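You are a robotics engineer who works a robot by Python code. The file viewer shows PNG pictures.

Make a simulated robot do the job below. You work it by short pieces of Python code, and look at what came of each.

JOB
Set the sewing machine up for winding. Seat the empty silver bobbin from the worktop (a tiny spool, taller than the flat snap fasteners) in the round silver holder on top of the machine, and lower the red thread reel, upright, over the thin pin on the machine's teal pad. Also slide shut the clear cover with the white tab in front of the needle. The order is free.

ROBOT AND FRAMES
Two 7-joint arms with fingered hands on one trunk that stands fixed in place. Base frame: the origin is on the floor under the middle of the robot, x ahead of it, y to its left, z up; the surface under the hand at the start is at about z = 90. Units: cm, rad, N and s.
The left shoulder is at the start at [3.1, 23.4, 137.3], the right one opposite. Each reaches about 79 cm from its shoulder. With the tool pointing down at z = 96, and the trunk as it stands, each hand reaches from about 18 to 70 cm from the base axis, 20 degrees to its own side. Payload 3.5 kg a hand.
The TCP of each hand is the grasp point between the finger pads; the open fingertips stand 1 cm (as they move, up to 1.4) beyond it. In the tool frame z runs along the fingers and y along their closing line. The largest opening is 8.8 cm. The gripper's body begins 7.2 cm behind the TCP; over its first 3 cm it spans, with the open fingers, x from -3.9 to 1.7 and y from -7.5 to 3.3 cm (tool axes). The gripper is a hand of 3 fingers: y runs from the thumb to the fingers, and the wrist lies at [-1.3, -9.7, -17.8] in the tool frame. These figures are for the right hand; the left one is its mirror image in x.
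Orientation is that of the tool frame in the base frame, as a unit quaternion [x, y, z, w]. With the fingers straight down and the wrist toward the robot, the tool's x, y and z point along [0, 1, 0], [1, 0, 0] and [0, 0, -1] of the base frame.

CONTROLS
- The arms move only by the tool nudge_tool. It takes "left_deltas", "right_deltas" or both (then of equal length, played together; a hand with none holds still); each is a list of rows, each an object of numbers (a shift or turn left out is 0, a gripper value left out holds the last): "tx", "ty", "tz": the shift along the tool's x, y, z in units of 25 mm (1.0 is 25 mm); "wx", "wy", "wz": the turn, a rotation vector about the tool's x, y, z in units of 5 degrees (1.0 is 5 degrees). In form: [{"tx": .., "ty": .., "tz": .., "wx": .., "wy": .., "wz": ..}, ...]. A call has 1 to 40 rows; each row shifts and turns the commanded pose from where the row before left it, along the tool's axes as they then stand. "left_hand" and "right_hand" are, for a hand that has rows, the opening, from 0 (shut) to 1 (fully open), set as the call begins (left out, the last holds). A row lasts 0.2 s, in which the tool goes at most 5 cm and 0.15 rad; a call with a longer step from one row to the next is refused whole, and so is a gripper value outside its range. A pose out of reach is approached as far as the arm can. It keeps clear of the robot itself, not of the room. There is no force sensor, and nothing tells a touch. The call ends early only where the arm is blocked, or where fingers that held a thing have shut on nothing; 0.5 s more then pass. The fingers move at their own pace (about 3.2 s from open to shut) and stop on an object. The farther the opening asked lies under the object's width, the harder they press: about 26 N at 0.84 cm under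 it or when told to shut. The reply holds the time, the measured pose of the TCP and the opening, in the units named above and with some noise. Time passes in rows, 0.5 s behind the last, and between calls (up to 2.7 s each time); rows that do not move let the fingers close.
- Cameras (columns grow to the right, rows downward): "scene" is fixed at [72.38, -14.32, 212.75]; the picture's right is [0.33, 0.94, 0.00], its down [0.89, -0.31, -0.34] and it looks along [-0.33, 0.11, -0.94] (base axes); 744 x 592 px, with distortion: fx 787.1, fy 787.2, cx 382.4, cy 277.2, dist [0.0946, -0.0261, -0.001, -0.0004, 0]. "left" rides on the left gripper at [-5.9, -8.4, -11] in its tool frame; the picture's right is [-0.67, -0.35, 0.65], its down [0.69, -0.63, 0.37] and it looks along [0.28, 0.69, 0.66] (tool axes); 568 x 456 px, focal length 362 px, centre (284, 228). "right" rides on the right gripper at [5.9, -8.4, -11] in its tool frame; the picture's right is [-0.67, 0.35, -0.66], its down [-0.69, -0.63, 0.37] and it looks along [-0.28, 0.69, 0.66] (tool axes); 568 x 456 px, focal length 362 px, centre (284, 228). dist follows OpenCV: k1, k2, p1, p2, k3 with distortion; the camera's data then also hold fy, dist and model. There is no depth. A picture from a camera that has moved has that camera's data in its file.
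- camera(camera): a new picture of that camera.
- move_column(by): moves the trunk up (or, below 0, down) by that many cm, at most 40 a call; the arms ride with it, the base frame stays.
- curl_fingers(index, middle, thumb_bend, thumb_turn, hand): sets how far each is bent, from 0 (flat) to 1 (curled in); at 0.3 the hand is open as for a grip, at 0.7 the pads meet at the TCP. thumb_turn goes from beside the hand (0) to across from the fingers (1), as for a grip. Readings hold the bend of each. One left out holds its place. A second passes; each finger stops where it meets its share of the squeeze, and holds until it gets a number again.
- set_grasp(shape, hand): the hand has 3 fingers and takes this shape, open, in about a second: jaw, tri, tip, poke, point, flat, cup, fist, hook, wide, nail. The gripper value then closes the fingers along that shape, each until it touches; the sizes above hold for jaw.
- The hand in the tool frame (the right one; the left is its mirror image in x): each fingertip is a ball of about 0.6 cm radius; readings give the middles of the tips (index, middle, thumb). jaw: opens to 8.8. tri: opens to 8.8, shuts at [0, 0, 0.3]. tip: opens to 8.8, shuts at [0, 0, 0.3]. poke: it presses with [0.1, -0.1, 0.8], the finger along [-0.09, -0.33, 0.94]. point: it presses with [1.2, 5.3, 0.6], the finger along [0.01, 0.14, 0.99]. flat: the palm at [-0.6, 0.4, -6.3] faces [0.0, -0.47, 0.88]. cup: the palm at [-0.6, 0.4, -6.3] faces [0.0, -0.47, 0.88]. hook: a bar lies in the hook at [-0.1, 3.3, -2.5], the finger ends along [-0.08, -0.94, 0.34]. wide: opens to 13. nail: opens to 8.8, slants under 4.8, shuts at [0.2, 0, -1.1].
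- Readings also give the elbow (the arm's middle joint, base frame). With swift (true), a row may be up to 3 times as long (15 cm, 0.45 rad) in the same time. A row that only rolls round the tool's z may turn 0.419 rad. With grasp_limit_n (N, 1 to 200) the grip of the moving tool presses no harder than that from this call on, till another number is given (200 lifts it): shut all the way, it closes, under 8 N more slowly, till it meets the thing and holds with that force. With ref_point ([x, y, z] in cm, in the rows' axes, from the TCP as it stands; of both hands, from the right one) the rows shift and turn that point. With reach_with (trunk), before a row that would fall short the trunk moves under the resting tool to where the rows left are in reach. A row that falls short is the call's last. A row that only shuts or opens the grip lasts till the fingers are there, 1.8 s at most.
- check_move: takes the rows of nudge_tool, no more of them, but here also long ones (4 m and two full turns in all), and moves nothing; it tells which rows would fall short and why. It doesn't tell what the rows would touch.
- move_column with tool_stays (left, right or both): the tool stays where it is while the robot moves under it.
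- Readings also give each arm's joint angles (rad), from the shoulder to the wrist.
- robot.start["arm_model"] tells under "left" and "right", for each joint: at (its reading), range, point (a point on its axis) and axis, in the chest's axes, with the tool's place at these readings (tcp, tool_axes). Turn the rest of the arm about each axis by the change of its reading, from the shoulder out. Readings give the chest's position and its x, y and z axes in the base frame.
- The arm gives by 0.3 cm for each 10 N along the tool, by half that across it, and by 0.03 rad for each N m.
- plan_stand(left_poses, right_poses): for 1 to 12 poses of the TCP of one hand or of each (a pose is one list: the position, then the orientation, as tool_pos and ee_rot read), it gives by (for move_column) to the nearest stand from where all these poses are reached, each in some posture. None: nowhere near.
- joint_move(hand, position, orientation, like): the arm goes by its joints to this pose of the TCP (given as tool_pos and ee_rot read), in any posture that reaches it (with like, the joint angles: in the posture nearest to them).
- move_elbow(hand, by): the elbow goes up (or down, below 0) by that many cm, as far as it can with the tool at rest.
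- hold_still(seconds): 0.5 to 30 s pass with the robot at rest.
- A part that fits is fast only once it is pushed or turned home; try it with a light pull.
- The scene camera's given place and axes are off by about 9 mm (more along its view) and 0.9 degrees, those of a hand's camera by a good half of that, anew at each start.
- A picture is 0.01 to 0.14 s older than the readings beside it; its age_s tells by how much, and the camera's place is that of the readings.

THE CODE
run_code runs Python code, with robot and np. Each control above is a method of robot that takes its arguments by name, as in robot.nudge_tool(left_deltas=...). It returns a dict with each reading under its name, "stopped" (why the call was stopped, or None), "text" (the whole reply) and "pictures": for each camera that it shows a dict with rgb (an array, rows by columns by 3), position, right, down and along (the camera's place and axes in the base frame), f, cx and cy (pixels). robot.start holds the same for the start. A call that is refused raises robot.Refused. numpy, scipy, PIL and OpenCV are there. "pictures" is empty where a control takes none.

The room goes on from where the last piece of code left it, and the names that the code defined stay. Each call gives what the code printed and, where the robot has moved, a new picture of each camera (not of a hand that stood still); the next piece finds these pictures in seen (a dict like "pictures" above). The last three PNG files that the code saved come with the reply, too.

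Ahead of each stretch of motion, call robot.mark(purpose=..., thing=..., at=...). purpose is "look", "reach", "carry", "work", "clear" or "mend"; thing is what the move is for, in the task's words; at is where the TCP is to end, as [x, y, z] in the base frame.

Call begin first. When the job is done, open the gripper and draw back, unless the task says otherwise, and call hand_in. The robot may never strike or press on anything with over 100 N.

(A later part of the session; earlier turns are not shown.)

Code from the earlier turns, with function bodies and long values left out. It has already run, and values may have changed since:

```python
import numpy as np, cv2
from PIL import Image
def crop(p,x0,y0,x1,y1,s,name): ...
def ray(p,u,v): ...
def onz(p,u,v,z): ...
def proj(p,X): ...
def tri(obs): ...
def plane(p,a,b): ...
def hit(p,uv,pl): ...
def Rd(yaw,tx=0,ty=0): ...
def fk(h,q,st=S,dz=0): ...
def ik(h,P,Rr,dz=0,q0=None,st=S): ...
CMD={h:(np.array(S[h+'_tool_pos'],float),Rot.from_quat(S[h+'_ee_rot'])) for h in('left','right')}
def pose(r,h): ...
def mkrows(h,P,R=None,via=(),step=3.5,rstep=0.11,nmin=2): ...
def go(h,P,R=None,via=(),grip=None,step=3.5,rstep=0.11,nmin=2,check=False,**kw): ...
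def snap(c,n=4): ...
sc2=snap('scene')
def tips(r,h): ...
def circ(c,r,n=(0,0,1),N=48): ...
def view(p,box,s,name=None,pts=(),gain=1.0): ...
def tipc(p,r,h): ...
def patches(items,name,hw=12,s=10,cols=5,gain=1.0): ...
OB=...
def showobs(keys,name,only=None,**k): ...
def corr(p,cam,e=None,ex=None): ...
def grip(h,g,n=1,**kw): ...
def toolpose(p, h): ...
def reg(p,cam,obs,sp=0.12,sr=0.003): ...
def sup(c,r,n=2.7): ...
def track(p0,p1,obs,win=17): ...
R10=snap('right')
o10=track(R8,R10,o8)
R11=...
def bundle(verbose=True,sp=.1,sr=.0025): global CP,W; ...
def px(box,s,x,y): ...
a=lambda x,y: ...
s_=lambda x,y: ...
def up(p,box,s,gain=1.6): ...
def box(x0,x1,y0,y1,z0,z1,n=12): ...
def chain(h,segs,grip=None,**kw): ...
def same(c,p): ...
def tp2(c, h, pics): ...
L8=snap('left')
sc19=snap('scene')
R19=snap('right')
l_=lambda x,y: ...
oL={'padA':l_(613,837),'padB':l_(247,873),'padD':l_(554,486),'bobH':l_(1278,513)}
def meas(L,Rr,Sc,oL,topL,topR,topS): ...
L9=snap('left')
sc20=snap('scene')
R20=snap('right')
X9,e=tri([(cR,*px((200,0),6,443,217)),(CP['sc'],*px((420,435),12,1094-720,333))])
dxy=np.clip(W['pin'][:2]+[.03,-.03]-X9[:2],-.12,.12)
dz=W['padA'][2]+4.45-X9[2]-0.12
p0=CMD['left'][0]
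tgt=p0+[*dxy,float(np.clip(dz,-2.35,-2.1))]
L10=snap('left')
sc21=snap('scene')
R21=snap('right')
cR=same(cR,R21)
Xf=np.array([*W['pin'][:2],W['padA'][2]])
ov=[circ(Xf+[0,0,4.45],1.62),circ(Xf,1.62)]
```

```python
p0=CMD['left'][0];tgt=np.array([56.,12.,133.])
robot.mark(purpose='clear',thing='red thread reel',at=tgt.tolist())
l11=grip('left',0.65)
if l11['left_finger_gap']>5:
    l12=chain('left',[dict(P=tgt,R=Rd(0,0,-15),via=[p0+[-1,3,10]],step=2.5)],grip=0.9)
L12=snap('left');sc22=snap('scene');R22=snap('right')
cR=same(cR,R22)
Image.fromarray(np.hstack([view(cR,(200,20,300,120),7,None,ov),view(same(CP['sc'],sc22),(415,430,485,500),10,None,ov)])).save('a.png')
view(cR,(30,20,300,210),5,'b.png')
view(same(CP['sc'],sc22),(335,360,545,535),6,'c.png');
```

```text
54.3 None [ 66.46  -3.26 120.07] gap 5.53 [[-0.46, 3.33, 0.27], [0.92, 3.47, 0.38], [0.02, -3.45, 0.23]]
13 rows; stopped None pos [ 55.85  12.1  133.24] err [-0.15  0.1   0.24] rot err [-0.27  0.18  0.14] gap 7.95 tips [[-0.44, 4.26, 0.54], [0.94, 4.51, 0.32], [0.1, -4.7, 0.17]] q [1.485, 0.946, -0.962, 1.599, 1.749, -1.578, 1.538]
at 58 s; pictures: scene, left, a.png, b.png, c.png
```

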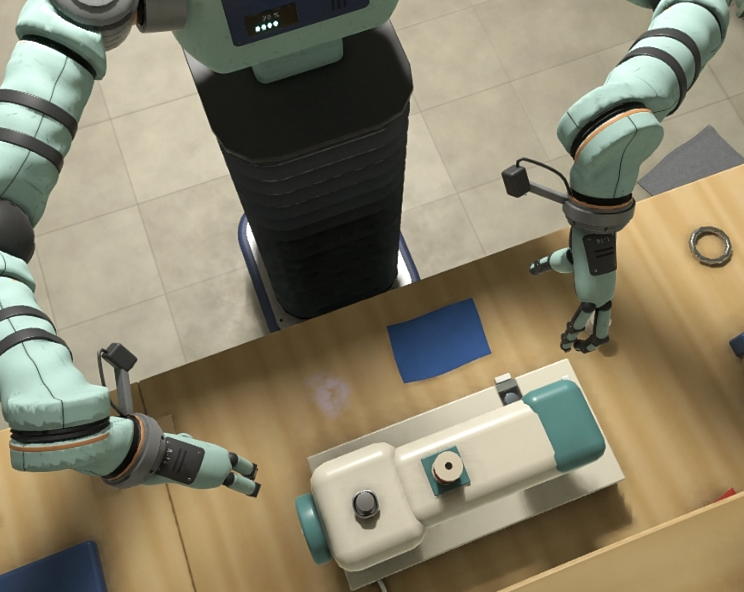

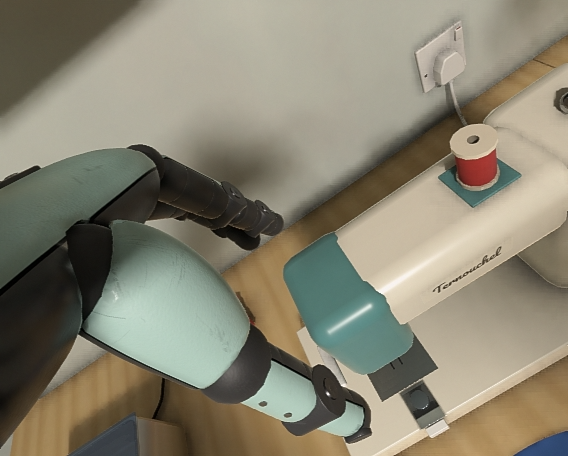

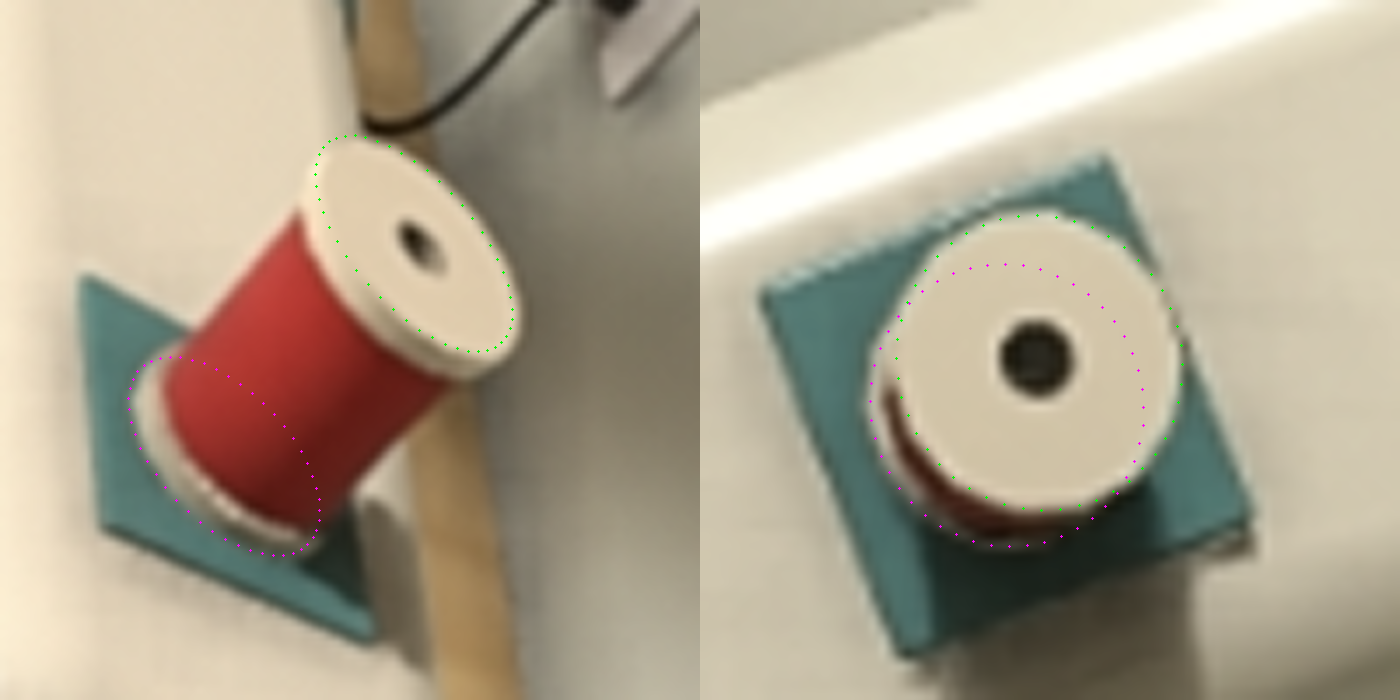

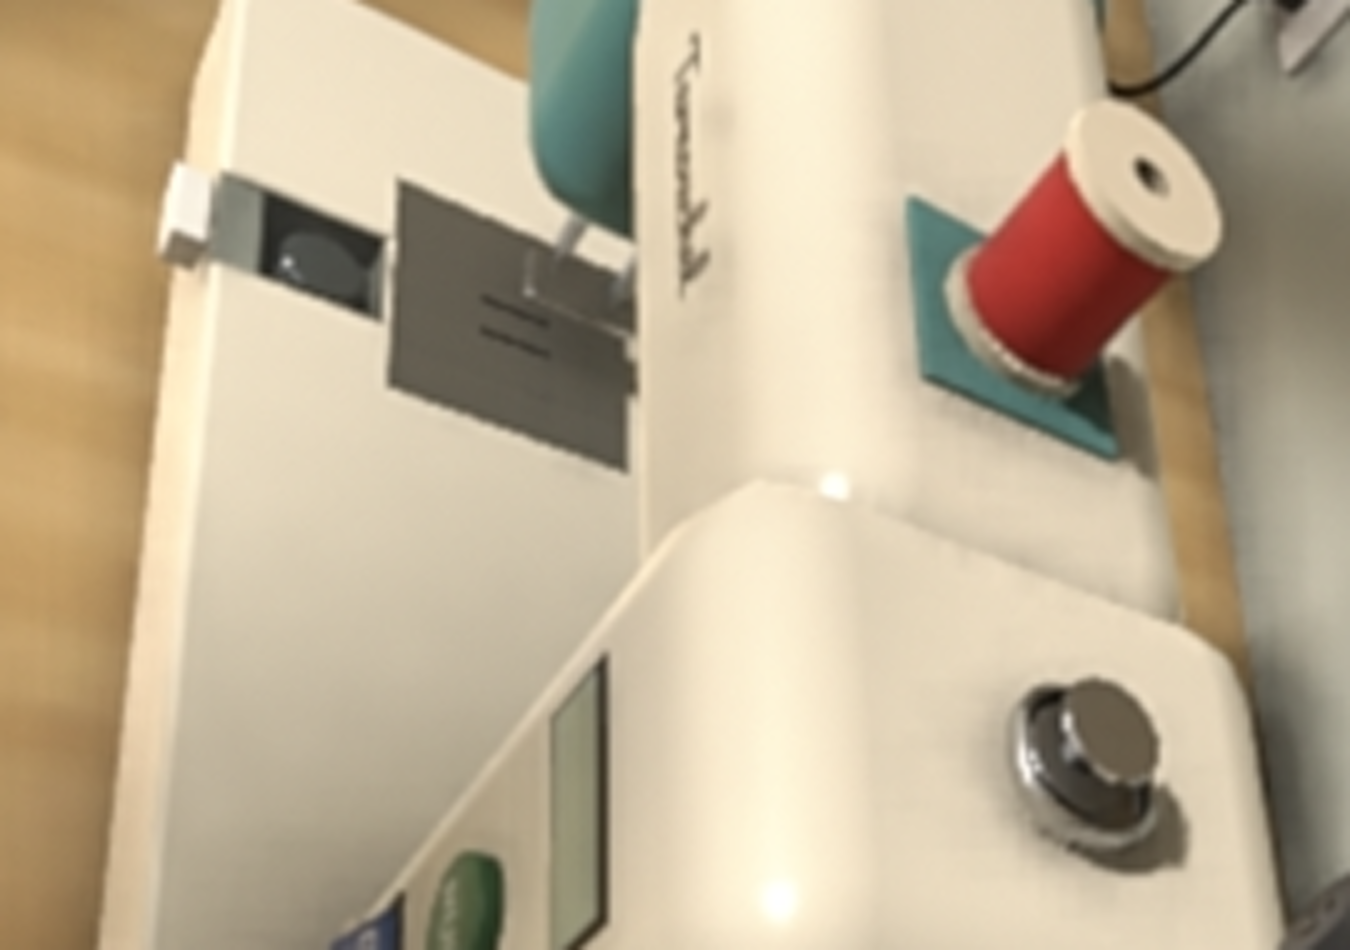

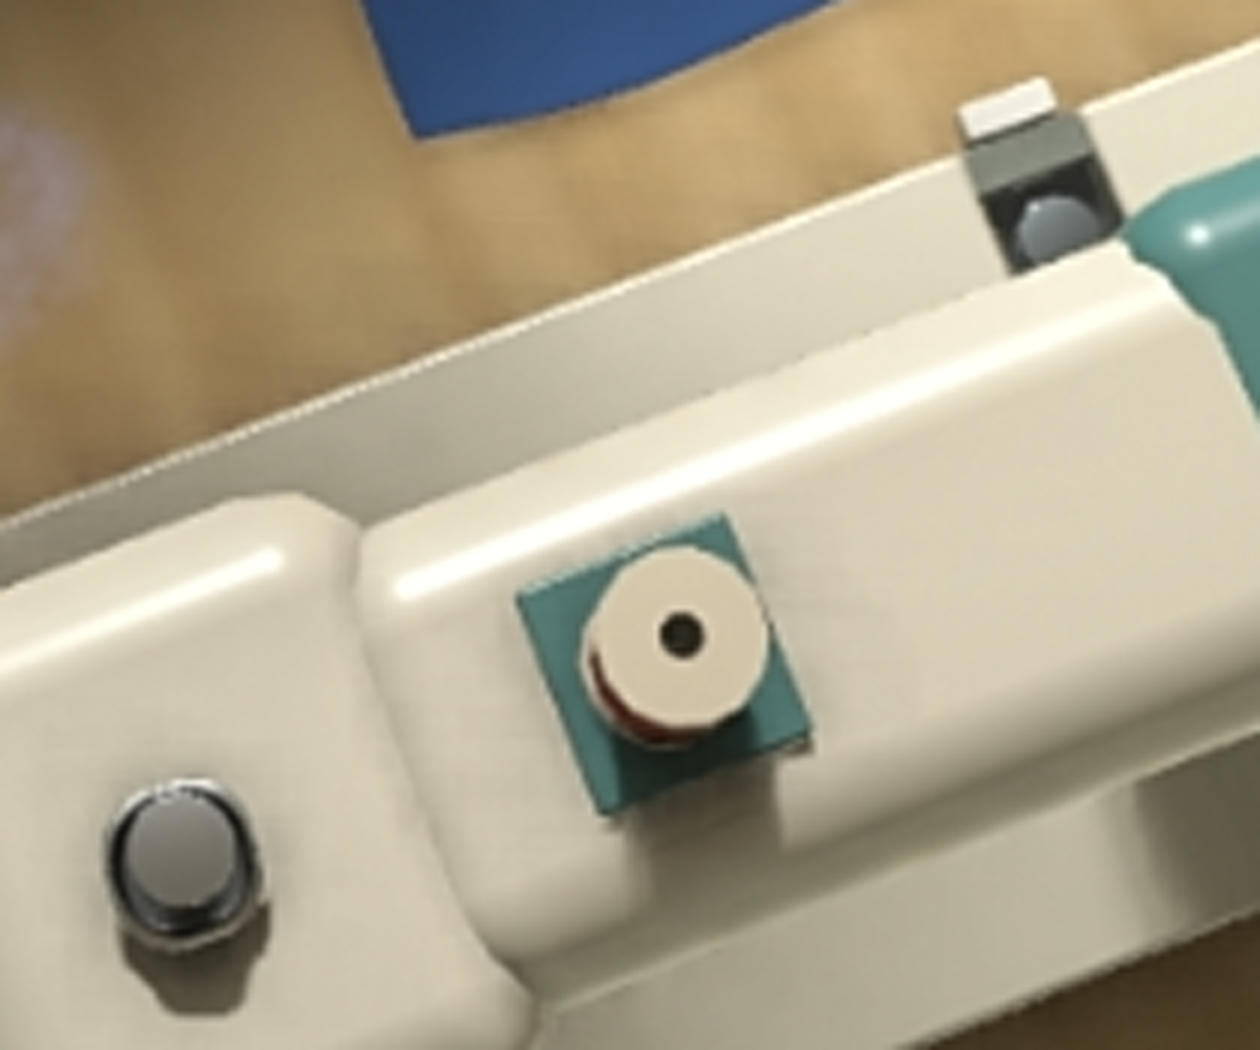

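```python
bH=W['bobH'];c8L=reg(L8,'left',oL);c10=reg(R10,'right',{**o10,'bobH':px((215,243),7.5,1040-660,326)})
ovb=[circ(bH,1.03),circ(bH-[0,0,1.08],1.03),sup([66.54,-13.58,117.7],1.42,2.4)]
Image.fromarray(np.hstack([view(c8L,(484,290,568,374),8,None,ovb,1.5),view(c10,(217,247,301,331),8,None,ovb,1.5)])).save('a.png')
Image.fromarray(np.hstack([view(CP['L7'],(494,252,568,326),9,None,ovb,1.5),view(CP['R6'],(167,218,241,292),9,None,ovb,1.2)])).save('b.png')
view(L12,(380,360,470,450),11,'c.png',(),1.3)
print('tab now',onz(CP['sc'],*px((335,360),6,968,142),W['tabR'][2]),'was',W['tabR'],'bed front',W['bedFL'][0],W['bedFR'][0])
```

```text
reg [ 0.01  0.14 -0.  ] [-0.09  0.06  0.1 ] res [-0.1  -0.17  0.02 -0.1  -0.02  0.31  0.1   0.07]
reg [ 0.01 -0.11  0.15] [-0.04  0.13  0.17] res [ 0.45 -1.17 -0.32  0.15  0.33 -0.15 -0.4   0.55 -0.01  0.64]
tab now [55.94 11.07 96.28] was [52.58 11.2  96.28] bed front 56.2143221145244 56.1601639800369
at 58 s; pictures: a.png, b.png, c.png
```

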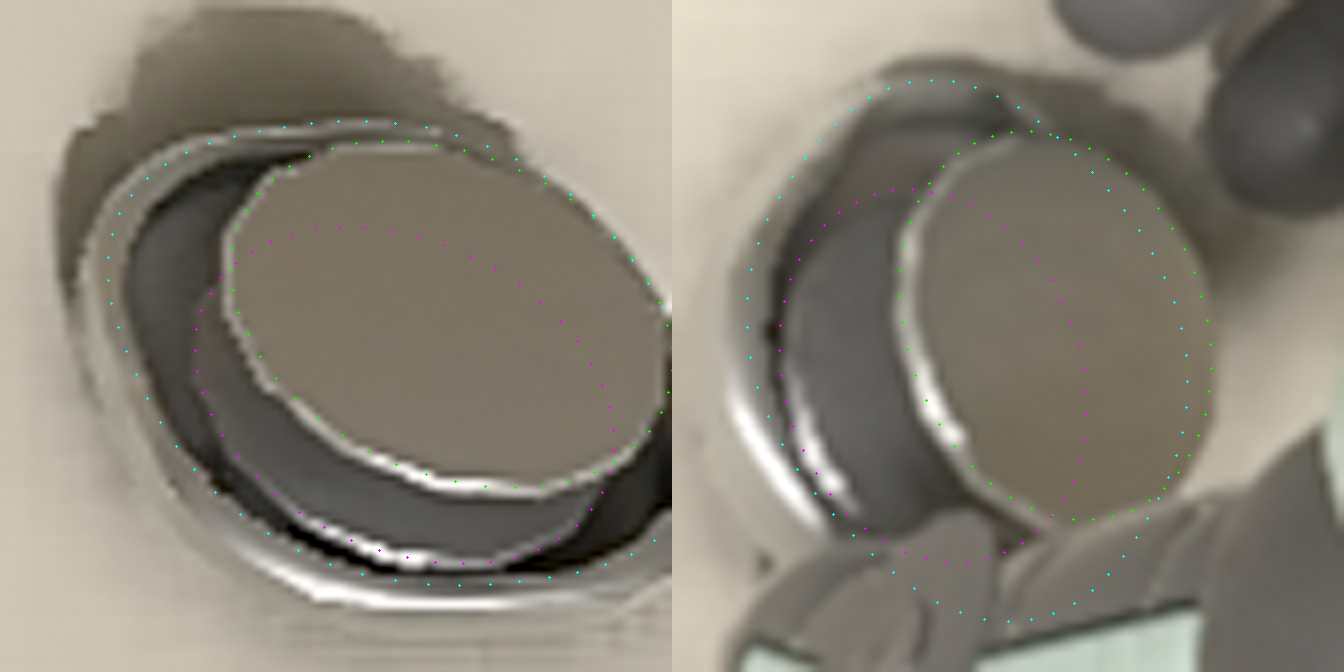

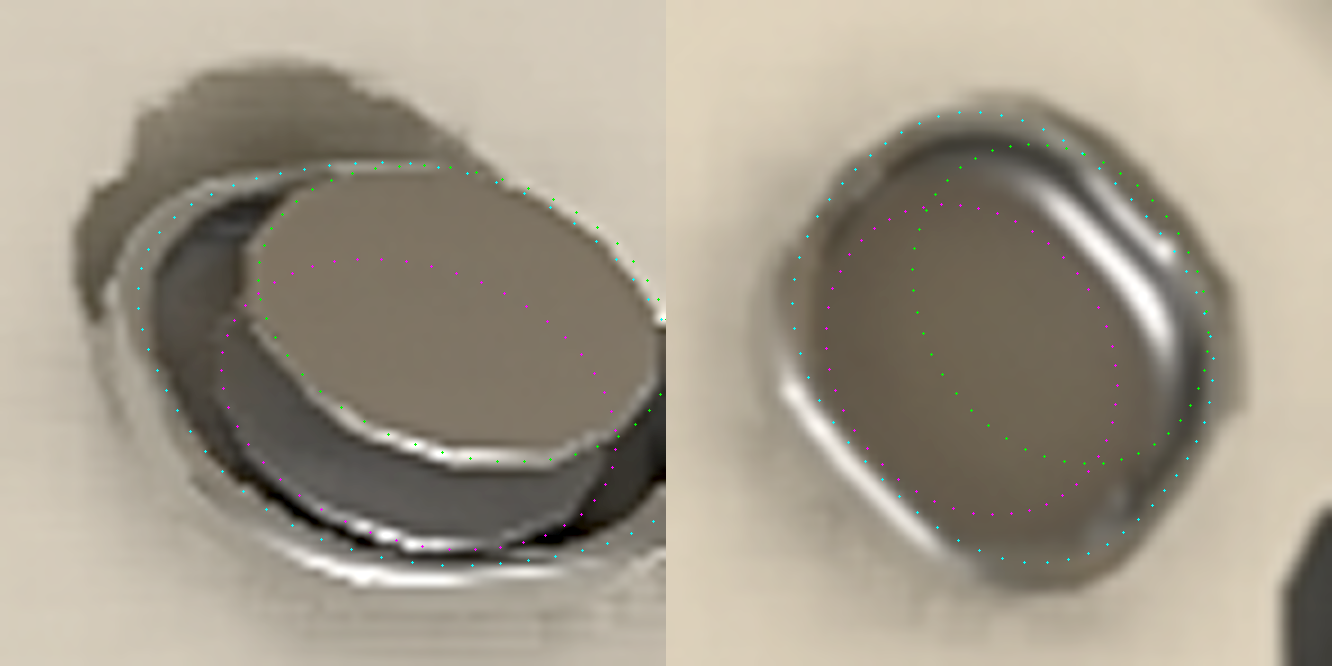

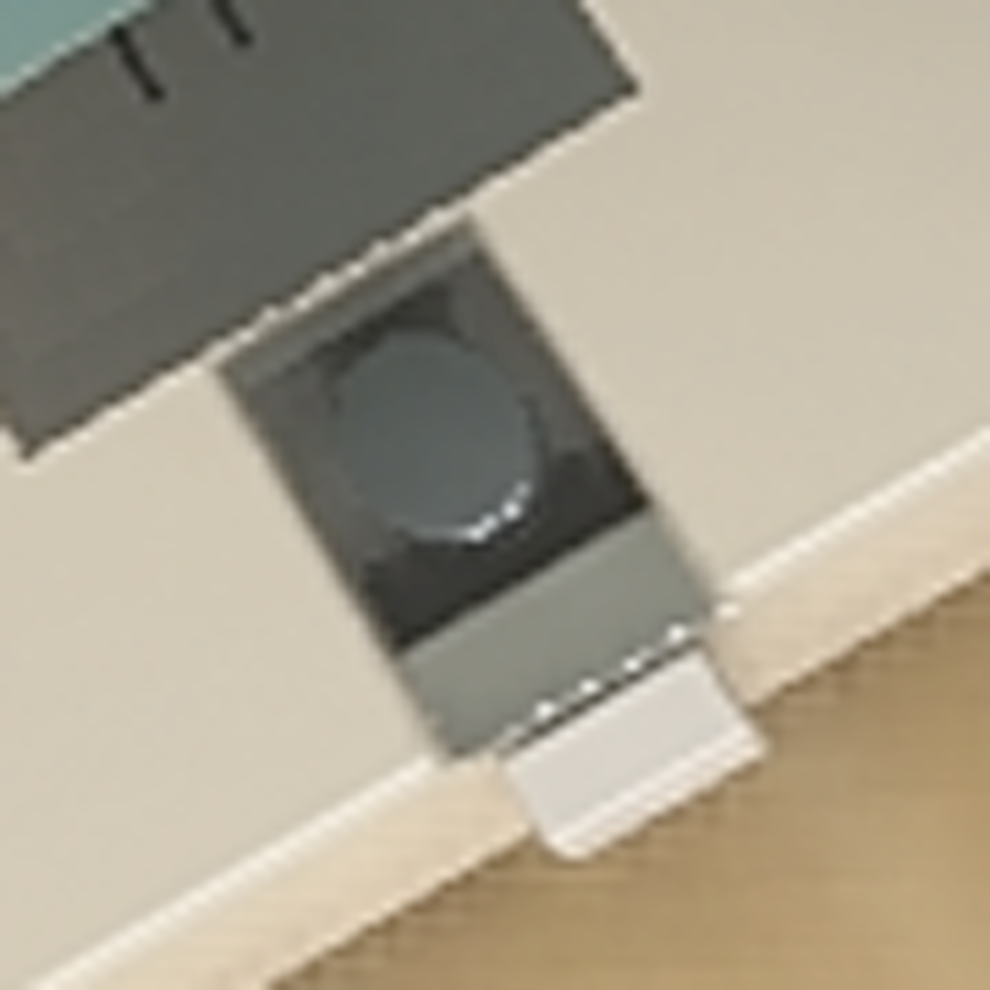

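Request:
hand_in()

```text
Handed in.
```

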